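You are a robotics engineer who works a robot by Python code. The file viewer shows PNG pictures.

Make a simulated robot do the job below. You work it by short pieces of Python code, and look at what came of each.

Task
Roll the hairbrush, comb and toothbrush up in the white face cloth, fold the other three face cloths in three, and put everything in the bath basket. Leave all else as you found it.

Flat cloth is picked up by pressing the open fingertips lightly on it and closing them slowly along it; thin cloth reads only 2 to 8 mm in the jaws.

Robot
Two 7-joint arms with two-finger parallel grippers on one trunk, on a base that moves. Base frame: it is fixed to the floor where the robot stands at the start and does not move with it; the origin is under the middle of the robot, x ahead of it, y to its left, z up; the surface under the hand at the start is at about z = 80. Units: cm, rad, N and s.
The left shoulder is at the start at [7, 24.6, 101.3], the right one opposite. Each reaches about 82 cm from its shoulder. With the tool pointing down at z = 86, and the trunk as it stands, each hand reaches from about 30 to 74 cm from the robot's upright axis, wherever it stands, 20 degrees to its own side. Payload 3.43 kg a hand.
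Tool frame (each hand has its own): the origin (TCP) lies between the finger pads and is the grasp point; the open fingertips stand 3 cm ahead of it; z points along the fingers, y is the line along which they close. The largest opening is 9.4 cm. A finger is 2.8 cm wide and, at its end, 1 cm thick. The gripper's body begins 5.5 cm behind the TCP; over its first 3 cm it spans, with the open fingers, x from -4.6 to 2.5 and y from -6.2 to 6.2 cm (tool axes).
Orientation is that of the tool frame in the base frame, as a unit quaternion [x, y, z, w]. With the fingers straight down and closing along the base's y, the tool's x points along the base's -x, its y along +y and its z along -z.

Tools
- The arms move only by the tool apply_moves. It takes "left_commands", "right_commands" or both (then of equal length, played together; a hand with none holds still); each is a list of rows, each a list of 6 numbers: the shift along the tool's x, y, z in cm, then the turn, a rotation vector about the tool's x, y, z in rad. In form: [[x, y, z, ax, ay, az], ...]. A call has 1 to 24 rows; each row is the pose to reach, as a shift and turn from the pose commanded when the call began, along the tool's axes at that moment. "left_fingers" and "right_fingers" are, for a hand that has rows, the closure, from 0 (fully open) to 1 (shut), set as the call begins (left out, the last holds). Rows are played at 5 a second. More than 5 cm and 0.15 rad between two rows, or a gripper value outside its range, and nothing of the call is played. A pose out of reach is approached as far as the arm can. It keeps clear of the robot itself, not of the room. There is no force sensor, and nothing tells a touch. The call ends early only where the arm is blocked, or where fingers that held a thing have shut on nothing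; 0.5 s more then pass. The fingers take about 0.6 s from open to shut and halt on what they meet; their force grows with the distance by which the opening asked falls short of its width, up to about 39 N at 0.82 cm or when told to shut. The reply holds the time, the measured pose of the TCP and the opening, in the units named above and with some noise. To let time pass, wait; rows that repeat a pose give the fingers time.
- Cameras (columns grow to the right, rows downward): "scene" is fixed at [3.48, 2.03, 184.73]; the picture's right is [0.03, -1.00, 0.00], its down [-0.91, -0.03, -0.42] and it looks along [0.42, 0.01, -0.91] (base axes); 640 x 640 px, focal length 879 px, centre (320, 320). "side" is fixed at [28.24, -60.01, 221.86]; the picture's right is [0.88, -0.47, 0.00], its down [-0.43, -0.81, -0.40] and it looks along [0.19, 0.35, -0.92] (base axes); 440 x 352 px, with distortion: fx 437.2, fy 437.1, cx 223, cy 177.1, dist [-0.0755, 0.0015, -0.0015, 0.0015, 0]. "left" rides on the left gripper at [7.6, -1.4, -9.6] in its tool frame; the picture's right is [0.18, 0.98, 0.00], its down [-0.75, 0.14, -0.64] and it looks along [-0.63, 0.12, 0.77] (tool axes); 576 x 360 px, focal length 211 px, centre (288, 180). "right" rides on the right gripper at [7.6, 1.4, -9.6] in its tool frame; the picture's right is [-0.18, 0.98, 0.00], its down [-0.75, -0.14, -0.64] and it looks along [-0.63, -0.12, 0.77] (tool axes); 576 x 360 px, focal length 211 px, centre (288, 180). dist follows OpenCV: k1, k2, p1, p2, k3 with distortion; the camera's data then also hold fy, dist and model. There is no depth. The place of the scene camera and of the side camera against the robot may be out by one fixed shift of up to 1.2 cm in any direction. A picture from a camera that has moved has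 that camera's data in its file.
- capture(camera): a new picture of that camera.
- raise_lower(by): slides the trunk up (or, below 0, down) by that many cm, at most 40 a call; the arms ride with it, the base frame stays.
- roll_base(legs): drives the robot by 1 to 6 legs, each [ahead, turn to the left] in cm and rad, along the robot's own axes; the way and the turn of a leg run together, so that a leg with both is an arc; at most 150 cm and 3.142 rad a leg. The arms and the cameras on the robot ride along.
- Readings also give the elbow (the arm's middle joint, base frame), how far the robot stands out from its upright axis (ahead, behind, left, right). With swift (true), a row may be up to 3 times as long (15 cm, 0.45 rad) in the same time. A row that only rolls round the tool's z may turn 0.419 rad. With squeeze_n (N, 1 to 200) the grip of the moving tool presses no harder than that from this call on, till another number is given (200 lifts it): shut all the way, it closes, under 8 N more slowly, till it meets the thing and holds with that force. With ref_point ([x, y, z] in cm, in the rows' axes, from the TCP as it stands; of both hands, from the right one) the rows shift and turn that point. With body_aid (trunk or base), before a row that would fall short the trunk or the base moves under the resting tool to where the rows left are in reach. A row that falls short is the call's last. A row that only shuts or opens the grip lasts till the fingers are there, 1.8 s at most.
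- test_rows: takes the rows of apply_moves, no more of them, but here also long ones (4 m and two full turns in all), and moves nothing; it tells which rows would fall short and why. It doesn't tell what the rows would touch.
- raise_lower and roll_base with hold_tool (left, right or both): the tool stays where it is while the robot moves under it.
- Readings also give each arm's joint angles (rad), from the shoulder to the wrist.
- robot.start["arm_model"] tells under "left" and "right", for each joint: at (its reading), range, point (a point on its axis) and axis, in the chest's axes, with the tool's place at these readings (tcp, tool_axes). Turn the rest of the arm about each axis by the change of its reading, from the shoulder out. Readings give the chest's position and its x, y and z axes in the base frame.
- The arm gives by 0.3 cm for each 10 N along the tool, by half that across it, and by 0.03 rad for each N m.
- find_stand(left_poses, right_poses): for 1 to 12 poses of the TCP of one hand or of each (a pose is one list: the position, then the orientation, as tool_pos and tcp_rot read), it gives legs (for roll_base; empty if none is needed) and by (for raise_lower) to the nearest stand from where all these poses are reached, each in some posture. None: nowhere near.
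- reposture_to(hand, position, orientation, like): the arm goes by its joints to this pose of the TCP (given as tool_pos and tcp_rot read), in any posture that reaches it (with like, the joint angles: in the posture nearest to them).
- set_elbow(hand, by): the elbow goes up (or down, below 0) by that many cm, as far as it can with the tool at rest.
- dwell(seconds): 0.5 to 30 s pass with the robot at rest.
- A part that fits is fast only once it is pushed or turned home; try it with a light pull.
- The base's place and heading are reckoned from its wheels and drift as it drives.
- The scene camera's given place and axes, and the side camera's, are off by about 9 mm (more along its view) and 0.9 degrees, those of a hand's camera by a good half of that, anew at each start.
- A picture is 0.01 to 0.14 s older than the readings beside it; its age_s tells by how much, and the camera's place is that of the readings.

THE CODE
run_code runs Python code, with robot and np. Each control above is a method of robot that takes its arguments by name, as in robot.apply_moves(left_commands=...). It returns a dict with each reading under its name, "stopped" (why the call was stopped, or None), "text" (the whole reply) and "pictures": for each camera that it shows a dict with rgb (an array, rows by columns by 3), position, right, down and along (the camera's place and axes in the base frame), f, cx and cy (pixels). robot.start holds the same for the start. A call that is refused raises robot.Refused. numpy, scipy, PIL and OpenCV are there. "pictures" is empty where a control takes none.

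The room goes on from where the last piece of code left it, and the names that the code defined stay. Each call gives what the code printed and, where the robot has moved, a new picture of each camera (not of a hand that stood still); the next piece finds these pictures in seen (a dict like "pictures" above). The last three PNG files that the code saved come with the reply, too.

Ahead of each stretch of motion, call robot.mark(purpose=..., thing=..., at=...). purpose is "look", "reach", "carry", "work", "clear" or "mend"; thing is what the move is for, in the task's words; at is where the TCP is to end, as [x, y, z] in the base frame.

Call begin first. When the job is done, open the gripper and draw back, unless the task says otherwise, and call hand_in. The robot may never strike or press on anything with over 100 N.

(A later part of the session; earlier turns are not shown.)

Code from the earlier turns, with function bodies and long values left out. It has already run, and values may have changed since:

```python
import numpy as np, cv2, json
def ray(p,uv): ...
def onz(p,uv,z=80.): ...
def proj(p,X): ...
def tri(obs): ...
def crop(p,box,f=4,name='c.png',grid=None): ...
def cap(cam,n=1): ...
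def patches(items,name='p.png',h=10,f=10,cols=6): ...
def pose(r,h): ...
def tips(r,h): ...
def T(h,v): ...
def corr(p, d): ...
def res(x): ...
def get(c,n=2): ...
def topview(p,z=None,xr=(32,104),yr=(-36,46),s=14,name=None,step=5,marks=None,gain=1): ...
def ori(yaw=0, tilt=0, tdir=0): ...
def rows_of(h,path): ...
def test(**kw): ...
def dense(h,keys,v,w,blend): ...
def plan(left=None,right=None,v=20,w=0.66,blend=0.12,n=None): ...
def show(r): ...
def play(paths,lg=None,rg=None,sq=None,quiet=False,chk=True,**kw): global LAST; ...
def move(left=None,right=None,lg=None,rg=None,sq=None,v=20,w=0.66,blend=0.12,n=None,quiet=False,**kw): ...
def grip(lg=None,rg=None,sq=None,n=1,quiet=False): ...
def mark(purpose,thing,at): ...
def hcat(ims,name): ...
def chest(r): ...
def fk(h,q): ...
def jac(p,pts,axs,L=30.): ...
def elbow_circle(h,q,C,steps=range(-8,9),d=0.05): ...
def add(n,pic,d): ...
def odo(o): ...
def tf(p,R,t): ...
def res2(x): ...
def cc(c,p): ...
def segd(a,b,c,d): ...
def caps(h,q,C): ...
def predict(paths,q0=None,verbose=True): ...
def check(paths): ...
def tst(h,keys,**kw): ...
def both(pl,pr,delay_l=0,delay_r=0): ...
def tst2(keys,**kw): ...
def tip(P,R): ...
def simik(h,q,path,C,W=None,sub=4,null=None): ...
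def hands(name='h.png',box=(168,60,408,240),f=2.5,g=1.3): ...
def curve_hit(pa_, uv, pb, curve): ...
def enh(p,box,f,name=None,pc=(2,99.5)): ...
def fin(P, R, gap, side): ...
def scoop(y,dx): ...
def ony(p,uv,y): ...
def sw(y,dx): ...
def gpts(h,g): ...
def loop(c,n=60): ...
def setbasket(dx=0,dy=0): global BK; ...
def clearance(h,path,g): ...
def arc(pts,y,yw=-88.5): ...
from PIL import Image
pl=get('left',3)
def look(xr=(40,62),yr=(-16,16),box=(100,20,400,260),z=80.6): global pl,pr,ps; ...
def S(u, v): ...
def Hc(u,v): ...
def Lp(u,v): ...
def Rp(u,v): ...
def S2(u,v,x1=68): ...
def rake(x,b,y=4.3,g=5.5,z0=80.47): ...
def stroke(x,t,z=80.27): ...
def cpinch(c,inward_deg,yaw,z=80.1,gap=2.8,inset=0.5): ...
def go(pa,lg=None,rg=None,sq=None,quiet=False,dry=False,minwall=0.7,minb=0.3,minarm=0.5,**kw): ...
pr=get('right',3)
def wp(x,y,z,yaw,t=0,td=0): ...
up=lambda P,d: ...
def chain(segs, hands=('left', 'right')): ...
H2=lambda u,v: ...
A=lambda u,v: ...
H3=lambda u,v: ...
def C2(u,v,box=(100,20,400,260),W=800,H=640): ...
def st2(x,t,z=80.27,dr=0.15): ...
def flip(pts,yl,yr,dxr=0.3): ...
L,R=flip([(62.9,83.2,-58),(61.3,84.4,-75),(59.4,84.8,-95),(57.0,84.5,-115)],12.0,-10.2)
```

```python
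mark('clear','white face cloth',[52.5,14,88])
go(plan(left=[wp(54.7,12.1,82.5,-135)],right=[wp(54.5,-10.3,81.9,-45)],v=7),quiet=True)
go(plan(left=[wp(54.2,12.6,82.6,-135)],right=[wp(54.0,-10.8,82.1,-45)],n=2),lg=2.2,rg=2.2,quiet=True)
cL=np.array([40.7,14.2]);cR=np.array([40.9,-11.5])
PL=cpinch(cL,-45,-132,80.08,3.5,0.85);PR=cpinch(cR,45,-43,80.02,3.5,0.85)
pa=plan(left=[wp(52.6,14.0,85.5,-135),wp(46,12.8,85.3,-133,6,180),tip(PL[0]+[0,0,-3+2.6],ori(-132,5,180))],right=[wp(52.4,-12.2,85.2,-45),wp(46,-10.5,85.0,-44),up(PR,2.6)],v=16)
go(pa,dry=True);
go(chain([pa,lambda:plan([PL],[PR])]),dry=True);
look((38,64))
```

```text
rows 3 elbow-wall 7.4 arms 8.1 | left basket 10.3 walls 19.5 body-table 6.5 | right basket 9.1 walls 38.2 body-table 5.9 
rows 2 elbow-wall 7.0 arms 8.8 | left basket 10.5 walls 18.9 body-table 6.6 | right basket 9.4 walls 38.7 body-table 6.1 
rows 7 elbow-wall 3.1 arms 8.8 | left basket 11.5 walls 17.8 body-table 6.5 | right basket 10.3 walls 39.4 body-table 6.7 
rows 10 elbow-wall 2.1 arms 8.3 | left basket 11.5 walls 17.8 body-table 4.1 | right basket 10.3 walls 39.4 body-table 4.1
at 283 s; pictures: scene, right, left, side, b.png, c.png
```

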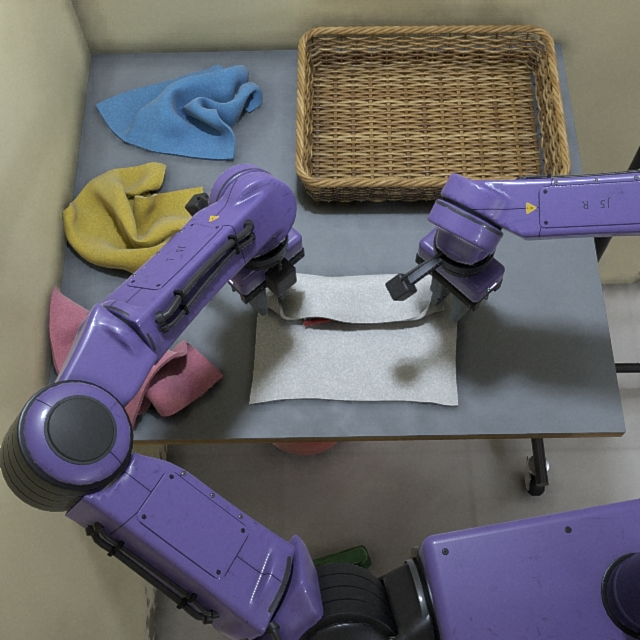

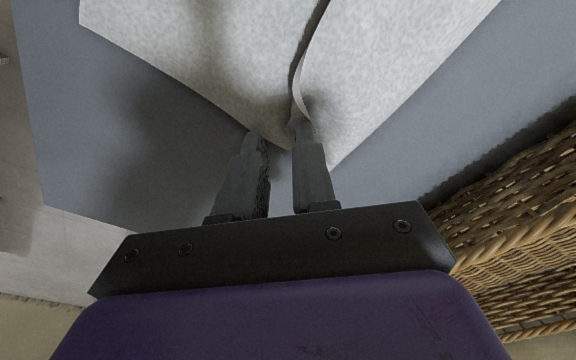

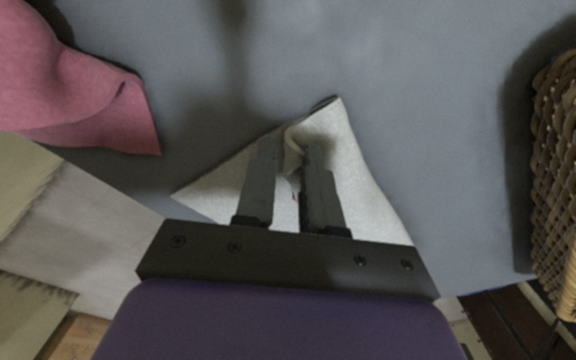

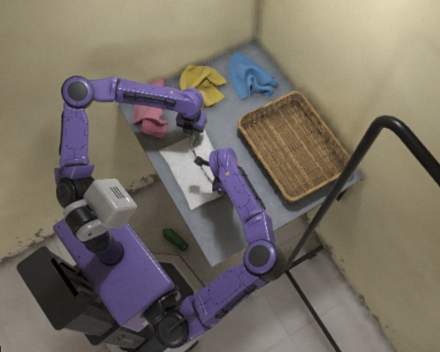

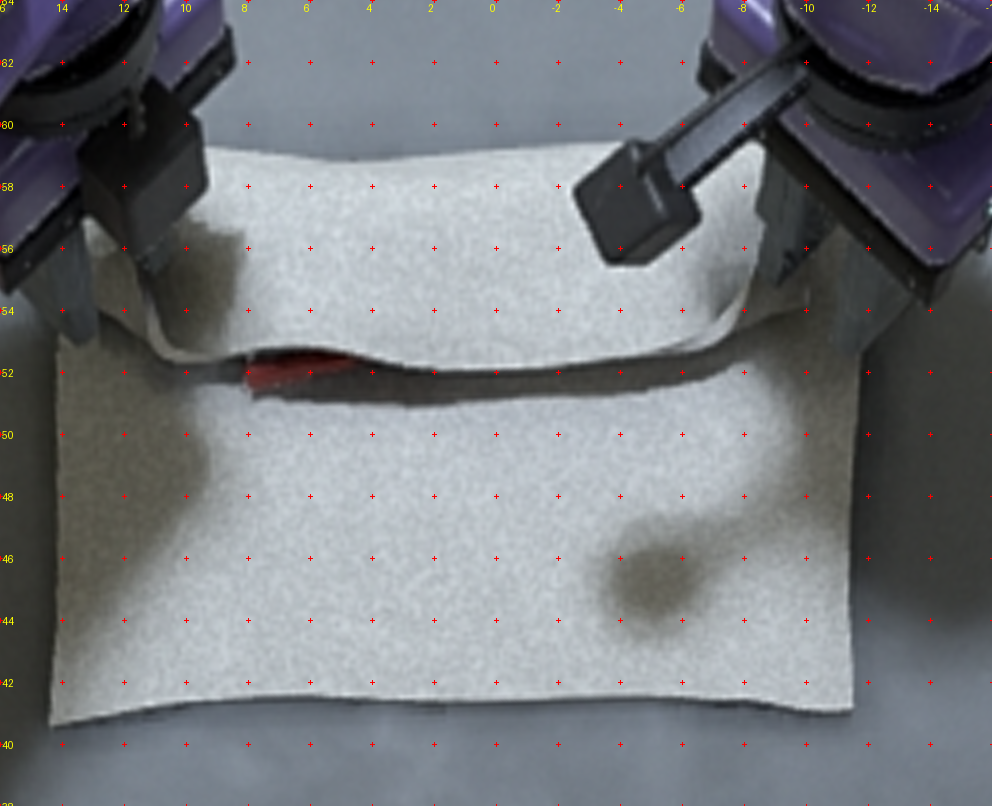

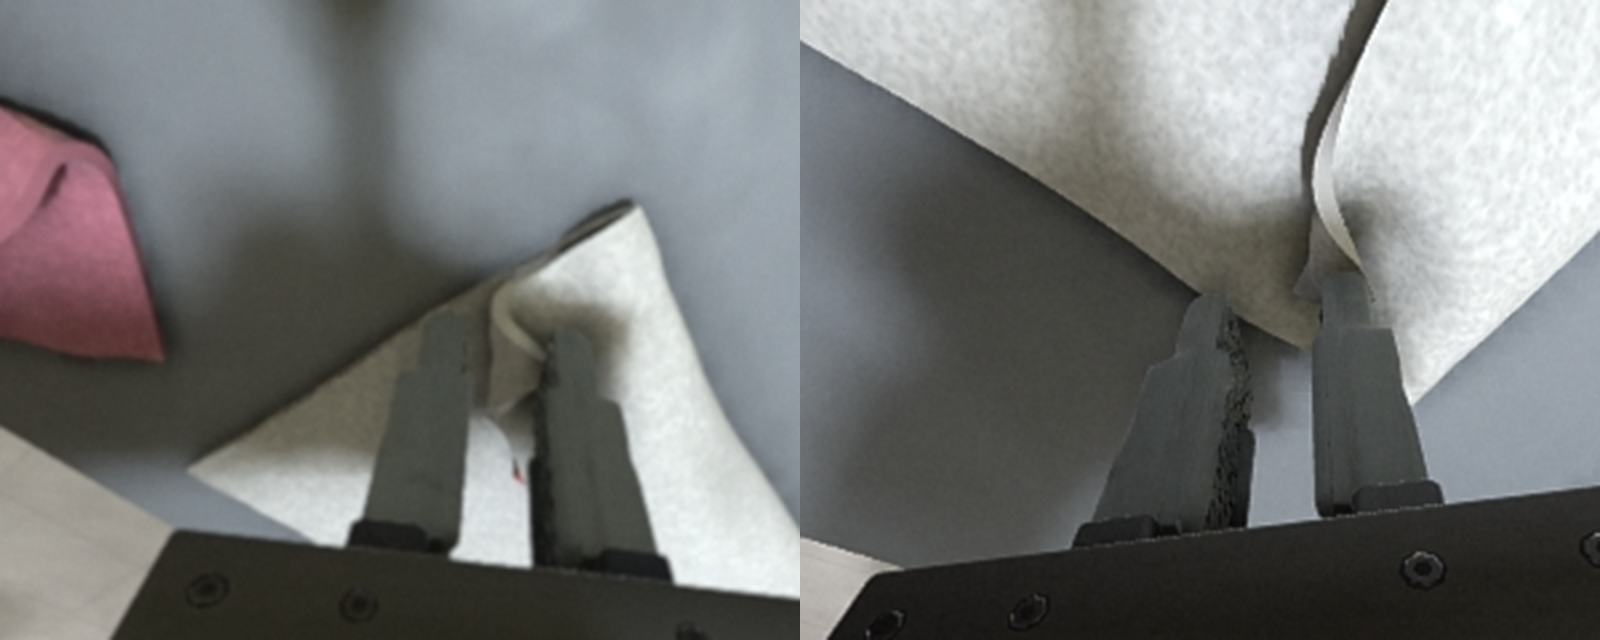

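```python
cL=np.array([40.6,14.4]);cR=np.array([41.0,-11.5])
PL=cpinch(cL,-45,-132,80.08,3.5,0.85);PR=cpinch(cR,45,-43,80.02,3.5,0.85)
go(plan(left=[wp(52.6,14.2,83.0,-135),wp(51.3,14.6,85.5,-135,3,180)],right=[wp(52.4,-12.4,82.5,-45),wp(51.2,-12.8,85.0,-45)],v=10),quiet=True)
mark('reach','white face cloth',PL[0].round(1).tolist())
go(plan(left=[wp(46,13.3,85.3,-133,6,180),tip(PL[0]+[0,0,-3+2.6],ori(-132,5,180))],right=[wp(46,-11,85.0,-44),up(PR,2.6)],v=16),lg=3.5,rg=3.5)
look((38,64))
```

```text
rows 5 elbow-wall 5.9 arms 9.8 | left basket 11.2 walls 16.8 body-table 6.7 | right basket 10.0 walls 39.3 body-table 6.2 
rows 5 elbow-wall 3.1 arms 8.8 | left basket 15.2 walls 17.0 body-table 6.4 | right basket 14.3 walls 40.5 body-table 6.7 
t=285.7 
 left: [42.73 12.49 85.66] err [ 0.03 -0.07 -0.01] rot 0.3 gap 3.48 elbow [16.1, 29.0, 112.4] q [ 2.6   1.11  0.55  2.18 -0.73 -1.65 -1.2 ]
 right: [42.86 -9.62 85.52] err [ 0.02  0.04 -0.1 ] rot 0.1 gap 3.48 elbow [48.1, -41.8, 112.5] q [ 1.98  0.14  1.33  1.86  1.47  1.55 -1.03] 
 chest [9.73, -23.15, 101.53] base [9.82, -23.08, 0.194] out [48.0, 27.0, 58.0, 32.0]
at 286 s; pictures: scene, right, left, side, b.png, c.png
```

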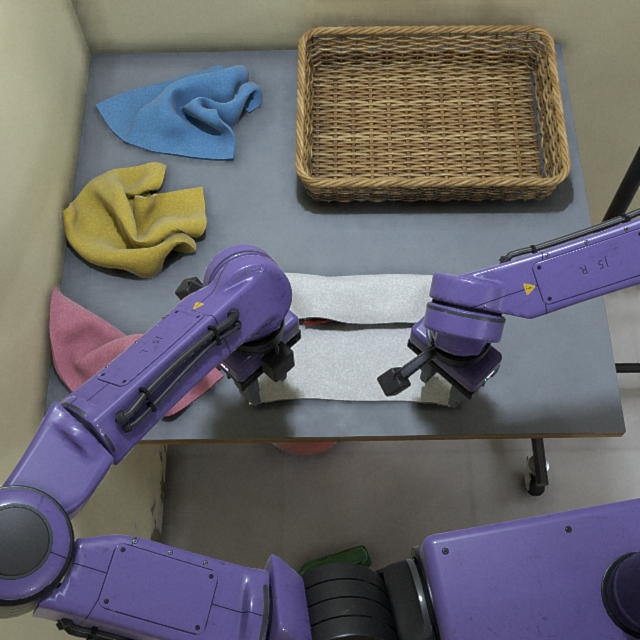

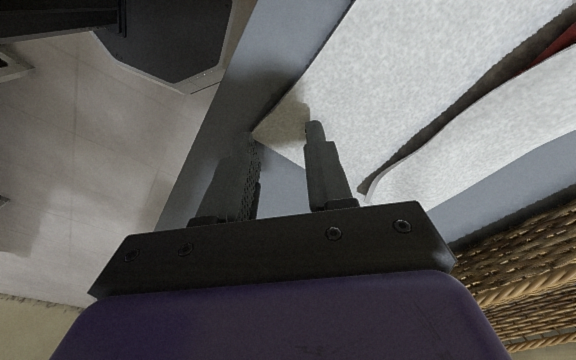

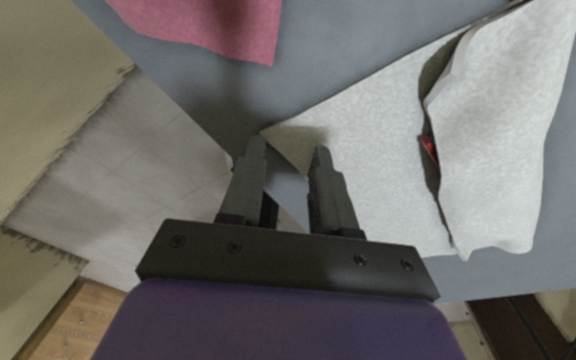

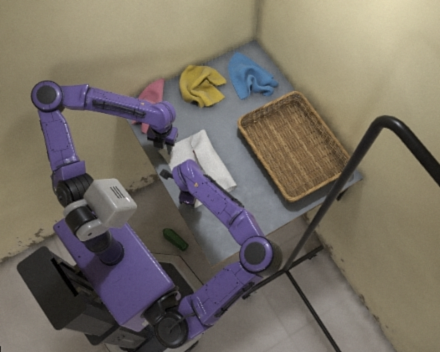

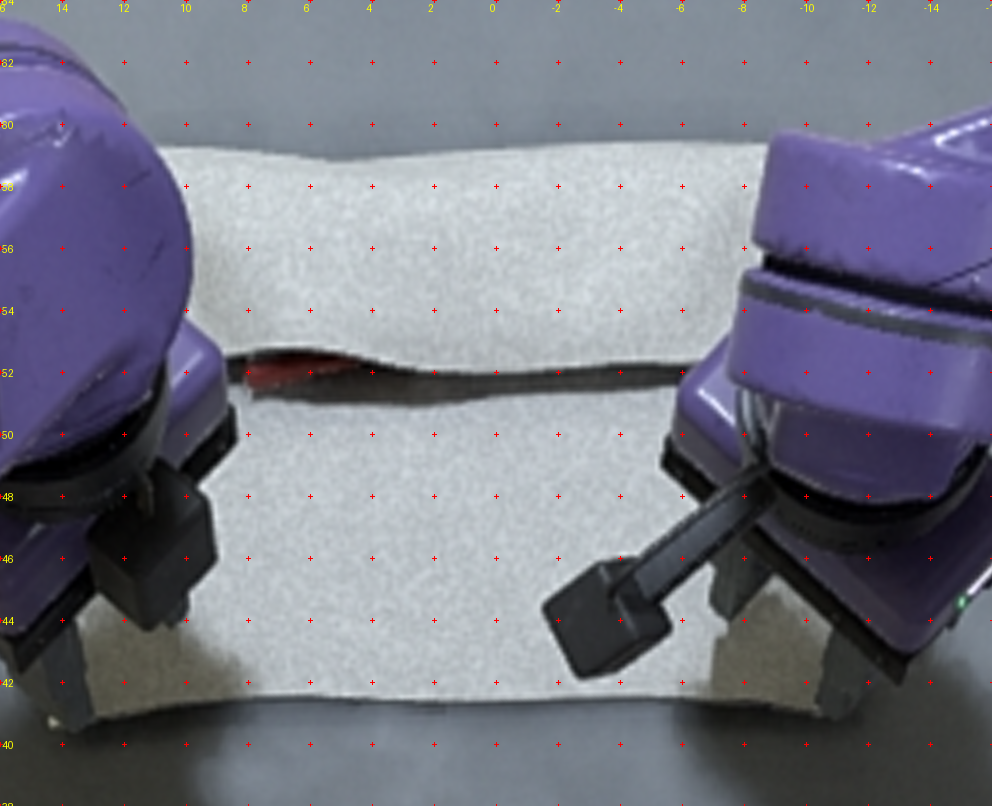

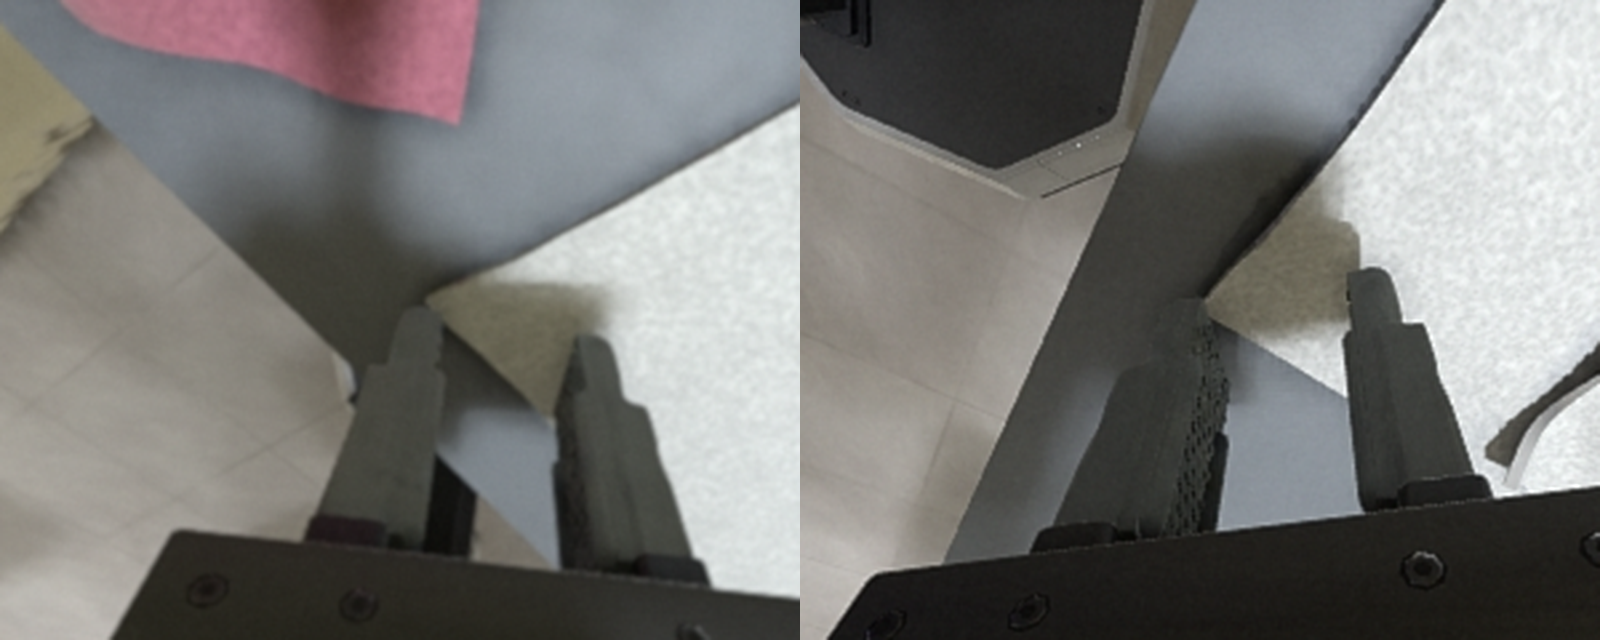

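```python
print('L',onz(pl,C2(424,300),80.33).round(2),'R',onz(pr,C2(395,308),80.33).round(2))
hcat([Image.fromarray(np.clip(q['rgb']*1.1,0,255).astype(np.uint8)).crop((330,0,576,280)).resize((738,840),Image.LANCZOS) for q in (pl,pr)],'a.png')
pd=get('side',3);Image.fromarray(pd['rgb'].astype(np.uint8)).crop((140,110,260,220)).resize((960,880),Image.LANCZOS).save('d.png')
```

```text
L [40.78 14.59 80.33] R [ 41.04 -11.51  80.33]
at 286 s; pictures: a.png, d.png
```

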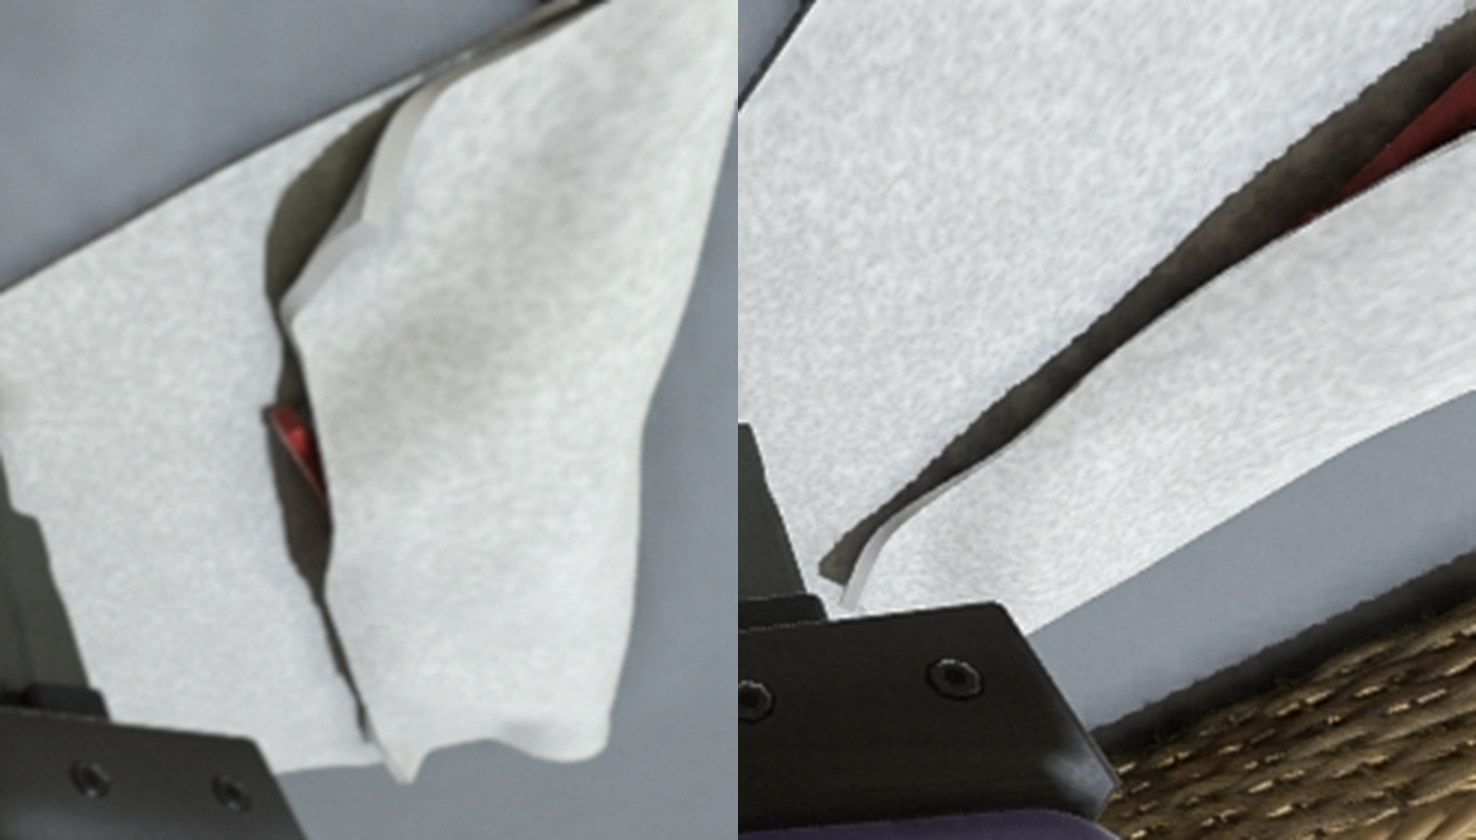

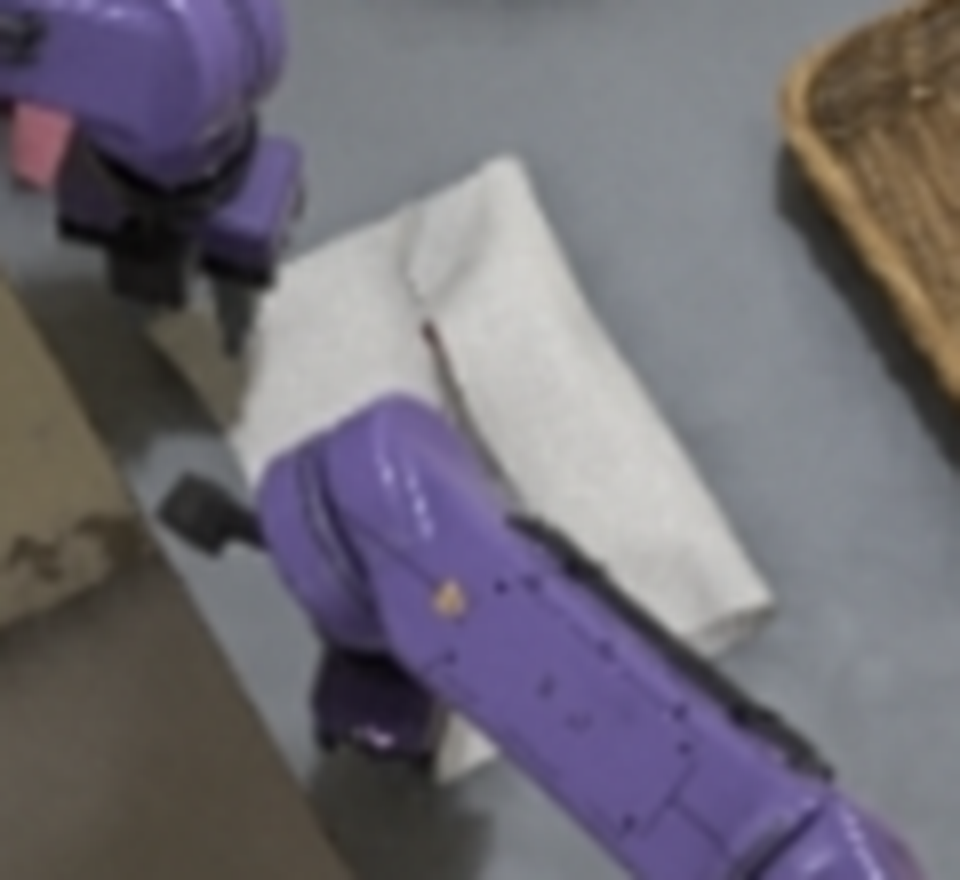

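```python
cL=np.array([40.7,14.5]);cR=np.array([41.0,-11.5])
PL=cpinch(cL,-43,-132,80.08,3.5,0.85);PR=cpinch(cR,47,-43,80.02,3.5,0.85)
go(plan(left=[PL],right=[PR],v=8),quiet=True)
mark('work','white face cloth',PL[0].round(1).tolist())
grip(lg=0,rg=0,sq=7)
look((38,64))
```

```text
rows 4 elbow-wall 2.0 arms 8.6 | left basket 21.0 walls 18.1 body-table 4.1 | right basket 19.9 walls 40.5 body-table 4.1 
t=292.1 
 left: [42.62 12.59 83.35] err [ 0.02 -0.14  0.27] rot 0.2 gap 0.0 elbow [15.0, 29.9, 110.5] q [ 2.58  1.19  0.51  2.25 -0.91 -1.55 -1.2 ]
 right: [42.85 -9.44 83.24] err [0.08 0.16 0.22] rot 0.2 gap 0.55 elbow [48.5, -41.3, 111.3] q [ 1.94  0.13  1.3   1.85  1.44  1.5  -1.  ] 
 chest [9.63, -23.2, 101.53] base [9.82, -23.08, 0.194] out [47.0, 27.0, 59.0, 32.0]
at 292 s; pictures: scene, right, left, side, b.png, c.png
```

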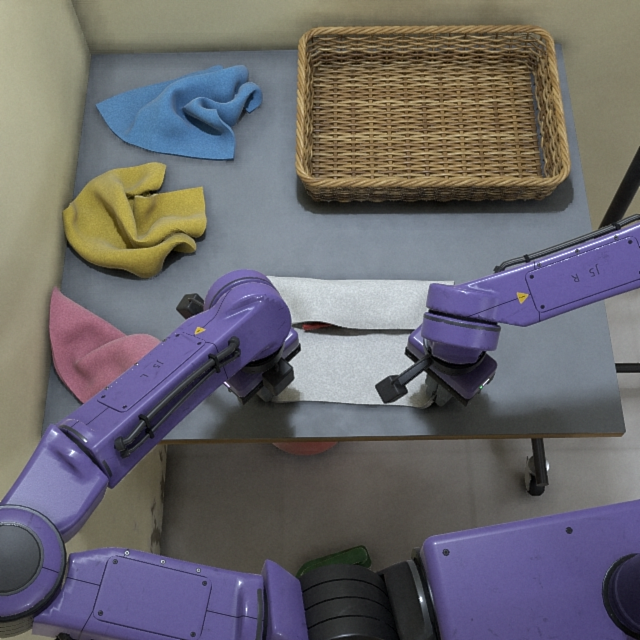

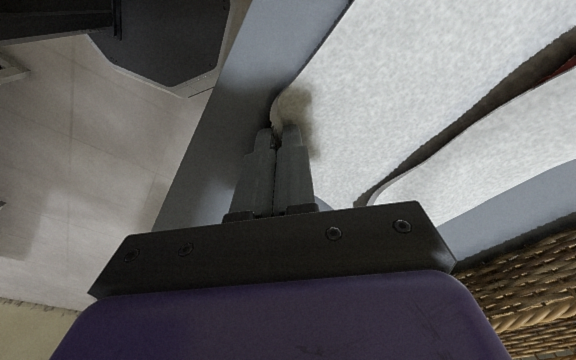

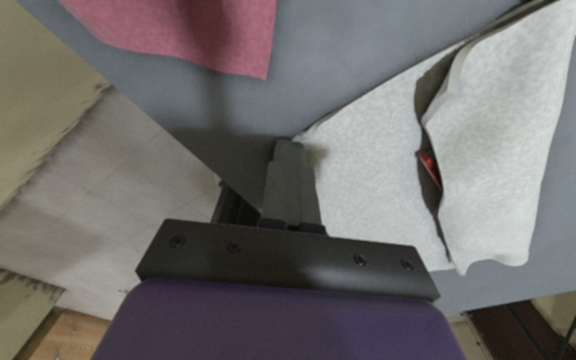

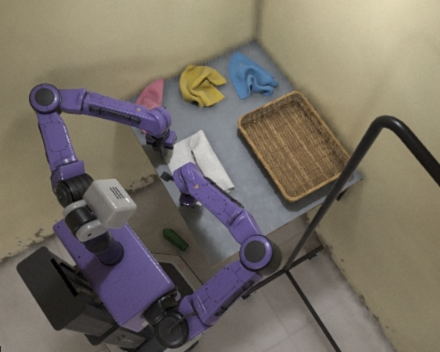

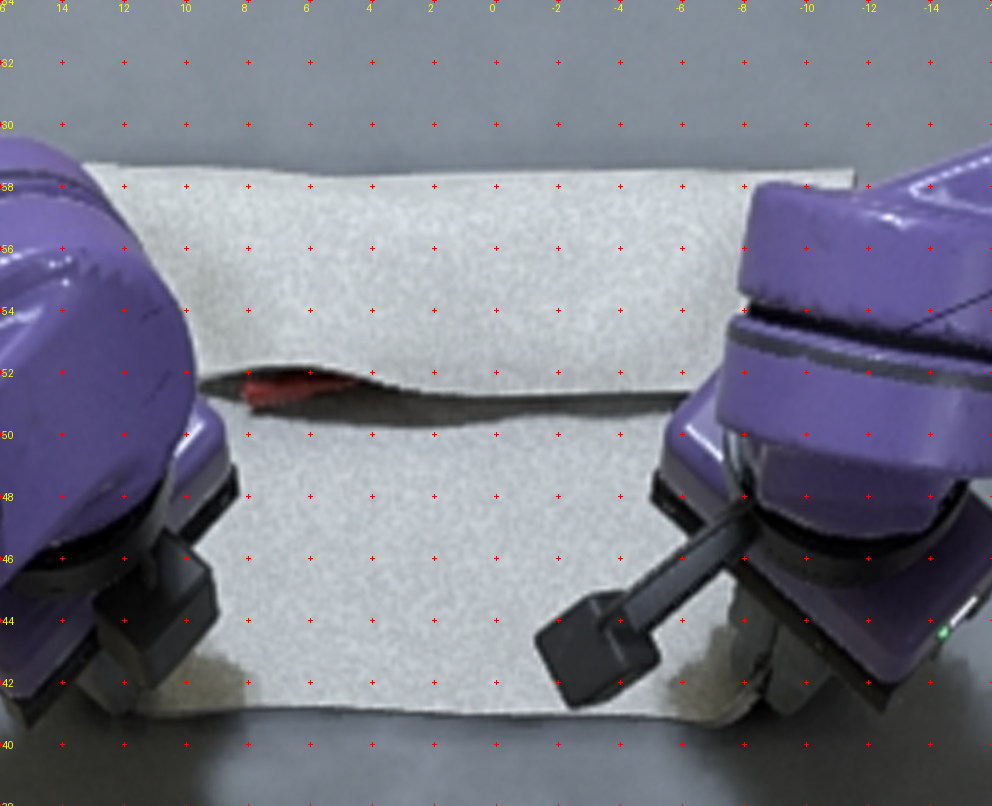

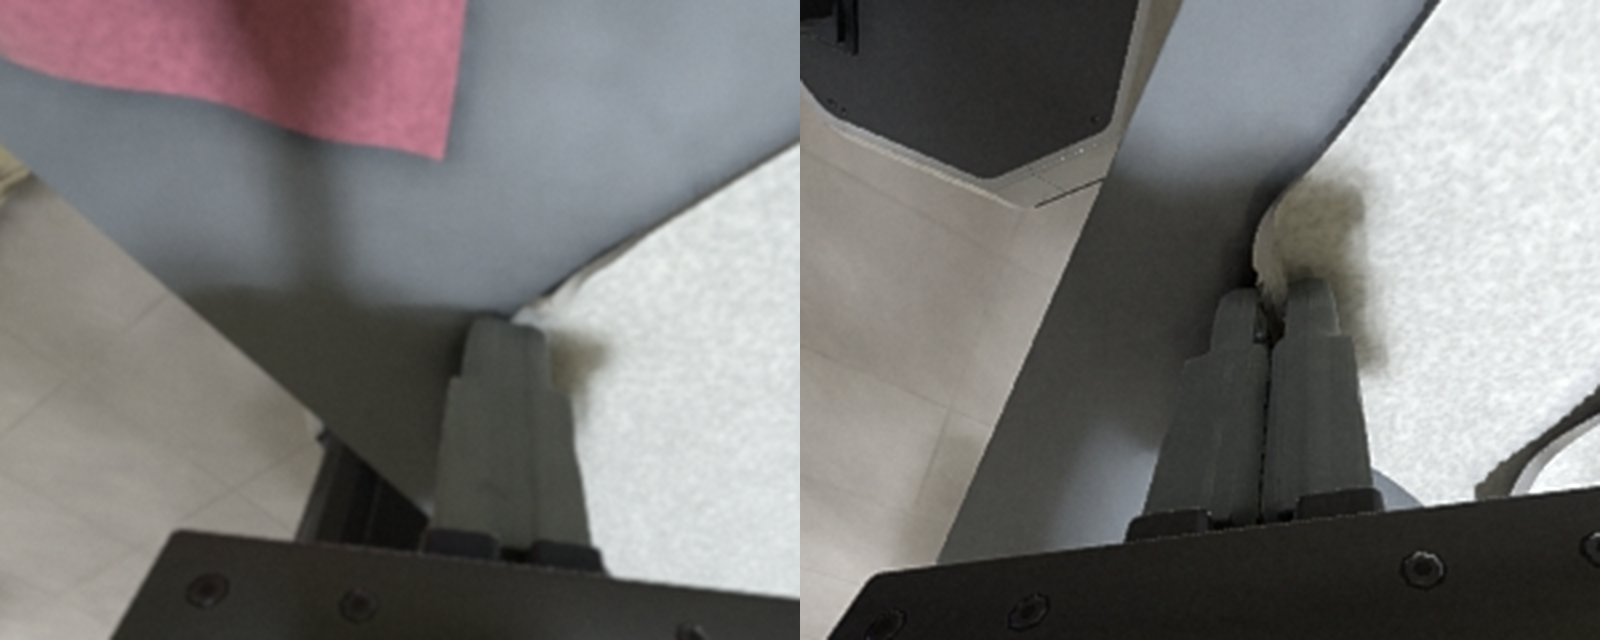

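```python
mark('mend','white face cloth',[42.8,12.6,85.5])
go(plan(left=[wp(42.6,12.7,81.8,-132,2,180)],v=10),quiet=True)
go(plan(left=[wp(42.8,12.5,82.4,-132,3,180)],n=2),lg=3.9)
look((38,64))
```

```text
rows 3 elbow-wall 2.2 arms 8.4 | left basket 21.1 walls 18.1 body-table 4.6 
rows 2 elbow-wall 2.6 arms 8.4 | left basket 20.9 walls 18.2 body-table 6.0 
t=293.9 
 left: [42.93 12.46 85.45] err [-0.03 -0.04  0.05] rot 0.2 gap 3.89 elbow [15.9, 29.2, 112.1] q [ 2.6   1.12  0.55  2.2  -0.77 -1.62 -1.2 ]
 right: [42.87 -9.45 83.24] err [0.1  0.15 0.22] rot 0.2 gap 0.55 elbow [48.3, -41.2, 111.7] q [ 1.96  0.12  1.29  1.85  1.46  1.49 -1.  ] 
 chest [9.69, -23.15, 101.49] base [9.82, -23.08, 0.194] out [48.0, 27.0, 58.0, 32.0]
at 294 s; pictures: scene, left, side, b.png, c.png
```

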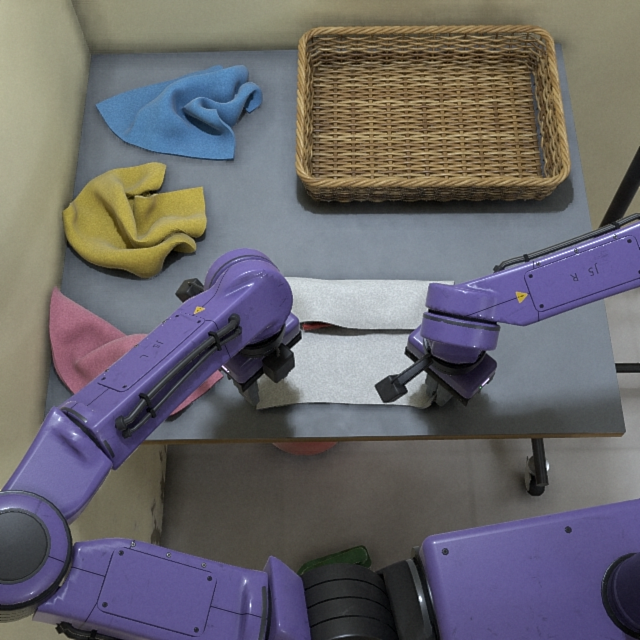

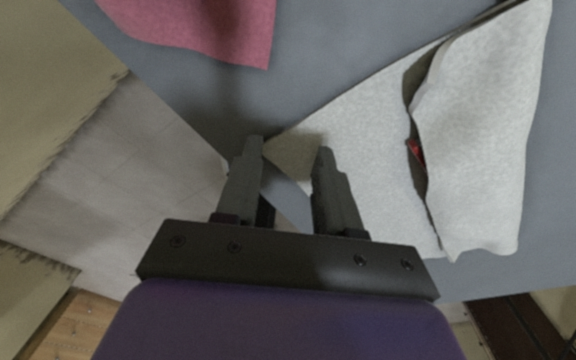

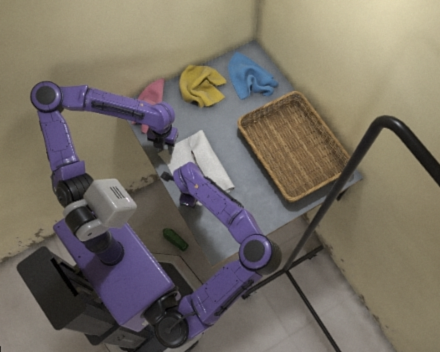

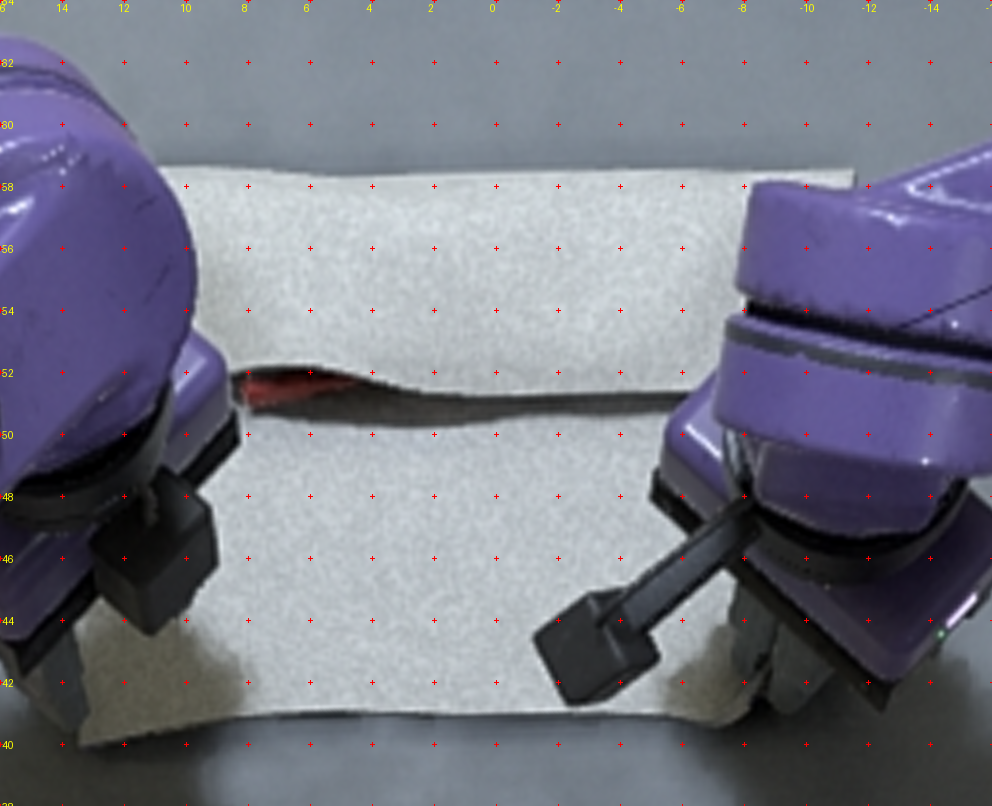

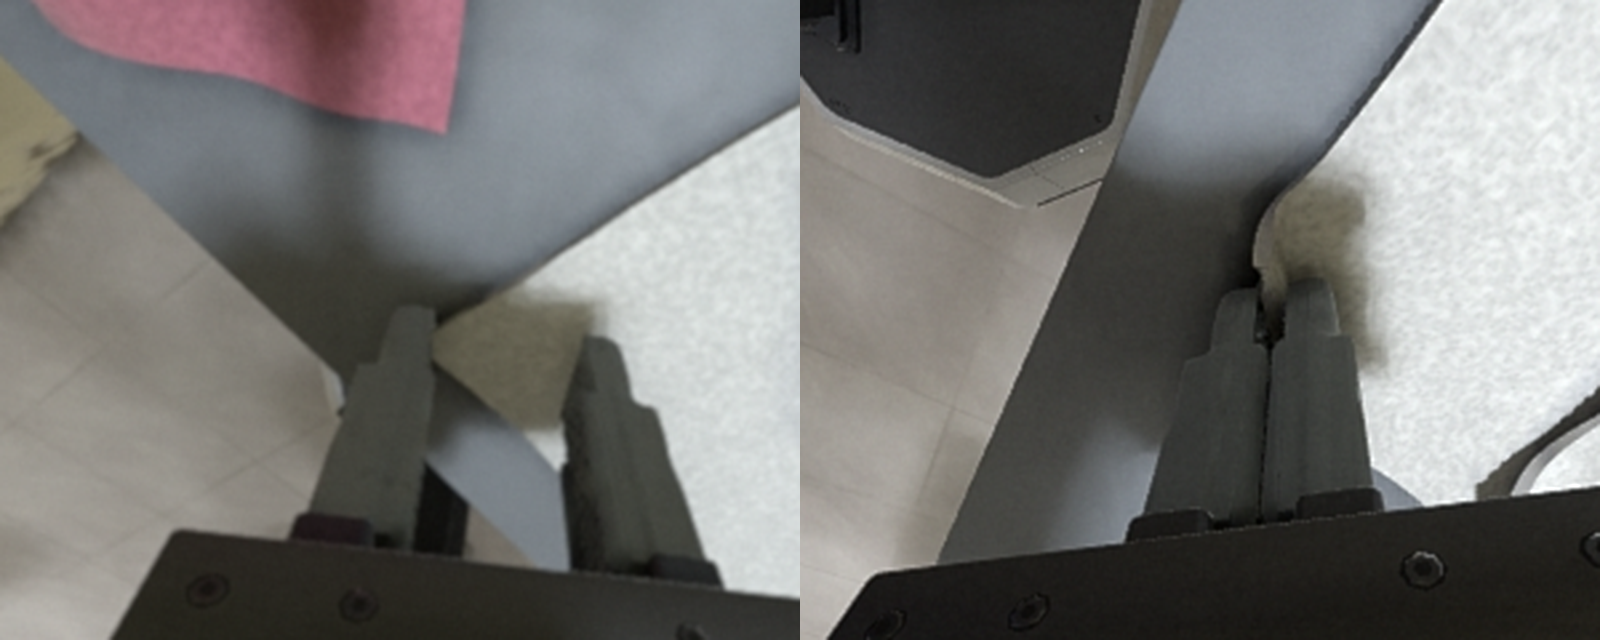

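```python
c=onz(pl,C2(415,343),80.33);print(c.round(2),onz(pl,C2(555,465),80.33).round(2),onz(pl,C2(640,200),80.33).round(2))
cL=0.5*(c[:2]+np.array([39.9,13.5]))
PL=cpinch(cL,-38,-128,80.06,3.9,1.15);print(PL[0])
go(plan(left=[PL],v=8),quiet=True)
grip(lg=0,sq=7)
look((38,64))
```

```text
[40.1  13.6  80.33] [41.34  6.69 80.33] [47.83 14.11 80.33]
[42.44 11.64 83.06]
rows 4 elbow-wall 2.4 arms 7.4 | left basket 20.9 walls 18.4 body-table 4.1 
t=297.9 
 left: [42.48 11.54 83.33] err [ 0.04 -0.1   0.27] rot 0.6 gap 0.52 elbow [15.4, 29.6, 111.0] q [ 2.58  1.16  0.51  2.27 -0.91 -1.52 -1.11]
 right: [42.85 -9.47 83.23] err [0.08 0.13 0.21] rot 0.2 gap 0.55 elbow [48.3, -41.3, 111.7] q [ 1.96  0.12  1.29  1.86  1.46  1.49 -1.  ] 
 chest [9.65, -23.2, 101.5] base [9.82, -23.08, 0.194] out [46.0, 27.0, 58.0, 32.0]
at 298 s; pictures: scene, left, side, b.png, c.png
```

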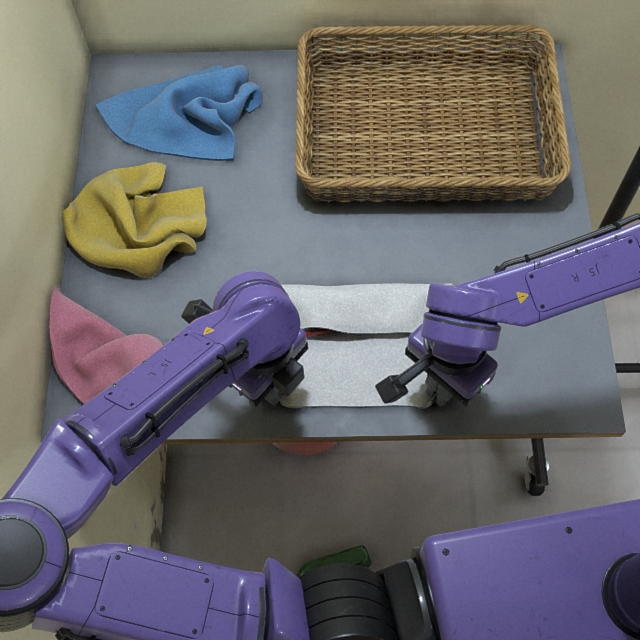

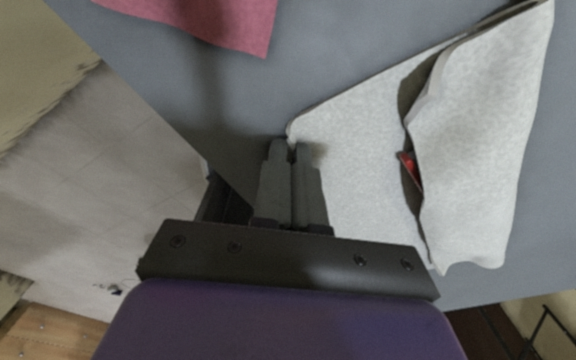

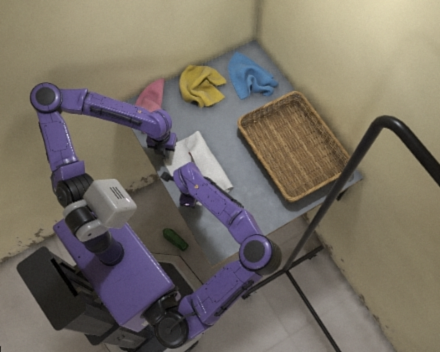

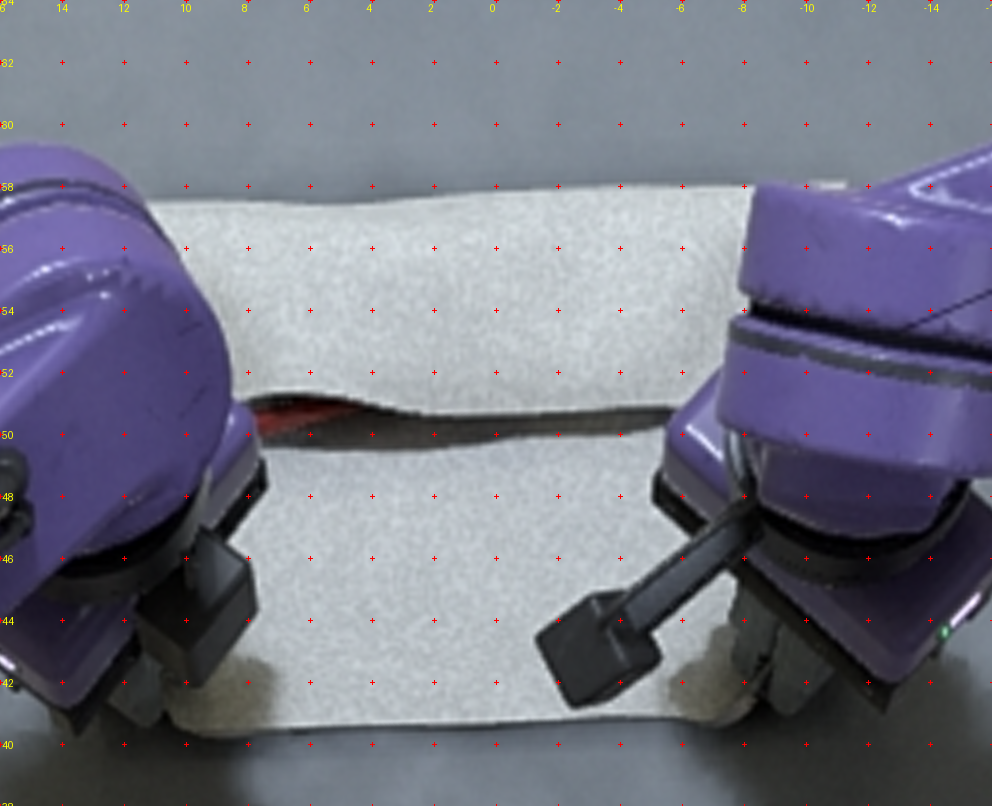

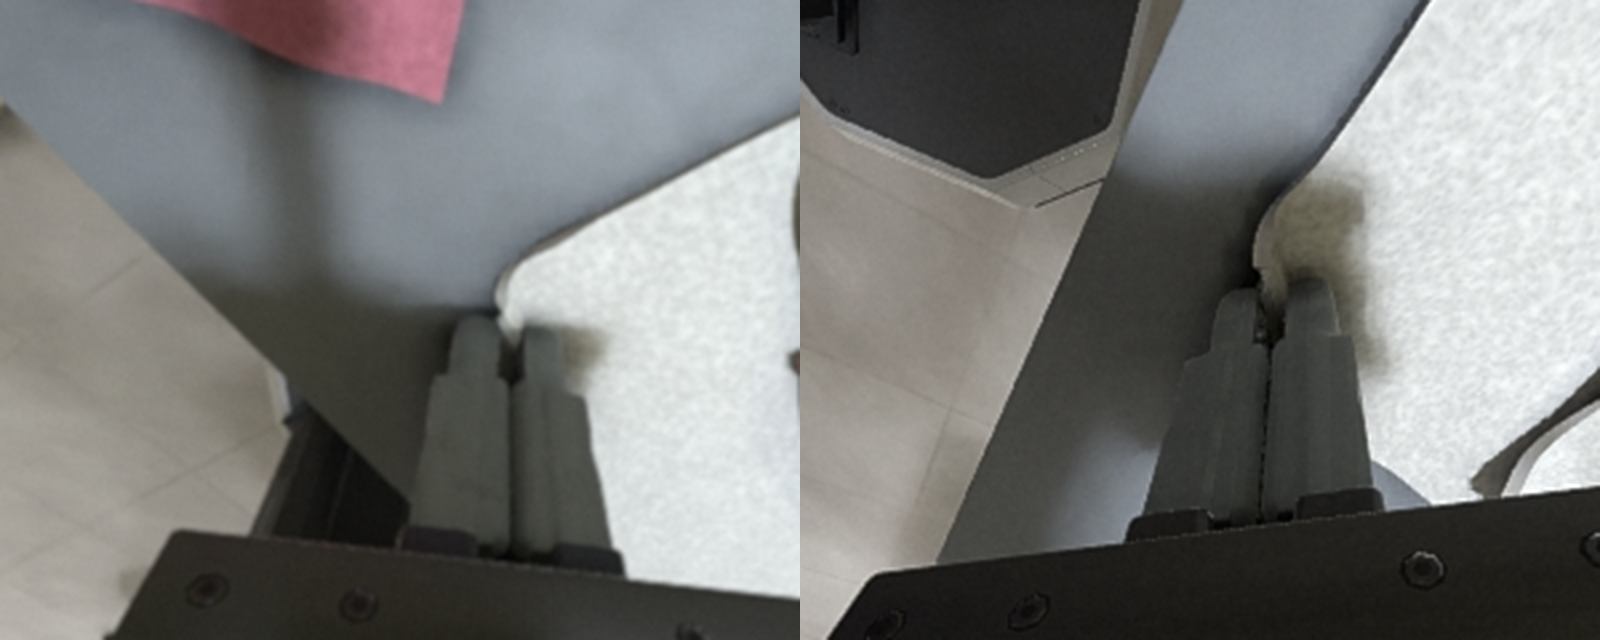

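```python
mark('work','white face cloth',[54.6,11.7,88.6])
pts=[(42.8,81.6,-127),(44.6,85.0,-114),(47.5,87.0,-99),(50.5,87.5,-83),(53.0,86.9,-68),(54.7,85.7,-56)]
L=[wp(x,11.75,z,yw) for x,z,yw in pts];R=[wp(x+0.4,-9.7,z,-174-yw) for x,z,yw in pts]
go(plan(L,R,v=9,w=0.6),lg=0,rg=0,sq=22)
look((42,66))
```

```text
rows 14 elbow-wall 2.5 arms 5.7 | left basket 11.1 walls 17.8 body-table 4.6 | right basket 11.8 walls 37.5 body-table 4.6 
t=301.2 
 left: [54.71 11.68 88.65] err [ 0.01 -0.07 -0.05] rot 0.4 gap 0.33 elbow [24.7, 21.3, 119.3] q [ 2.5   0.64  0.52  1.76 -0.49 -1.37 -0.21]
 right: [55.14 -9.53 88.6 ] err [ 0.04  0.17 -0.1 ] rot 0.3 gap 0.44 elbow [48.1, -42.1, 112.4] q [ 1.99  0.15  1.27  1.49  1.51  1.66 -0.15] 
 chest [9.71, -23.14, 101.45] base [9.82, -23.08, 0.194] out [57.0, 27.0, 49.0, 33.0]
at 301 s; pictures: scene, right, left, side, b.png, c.png
```

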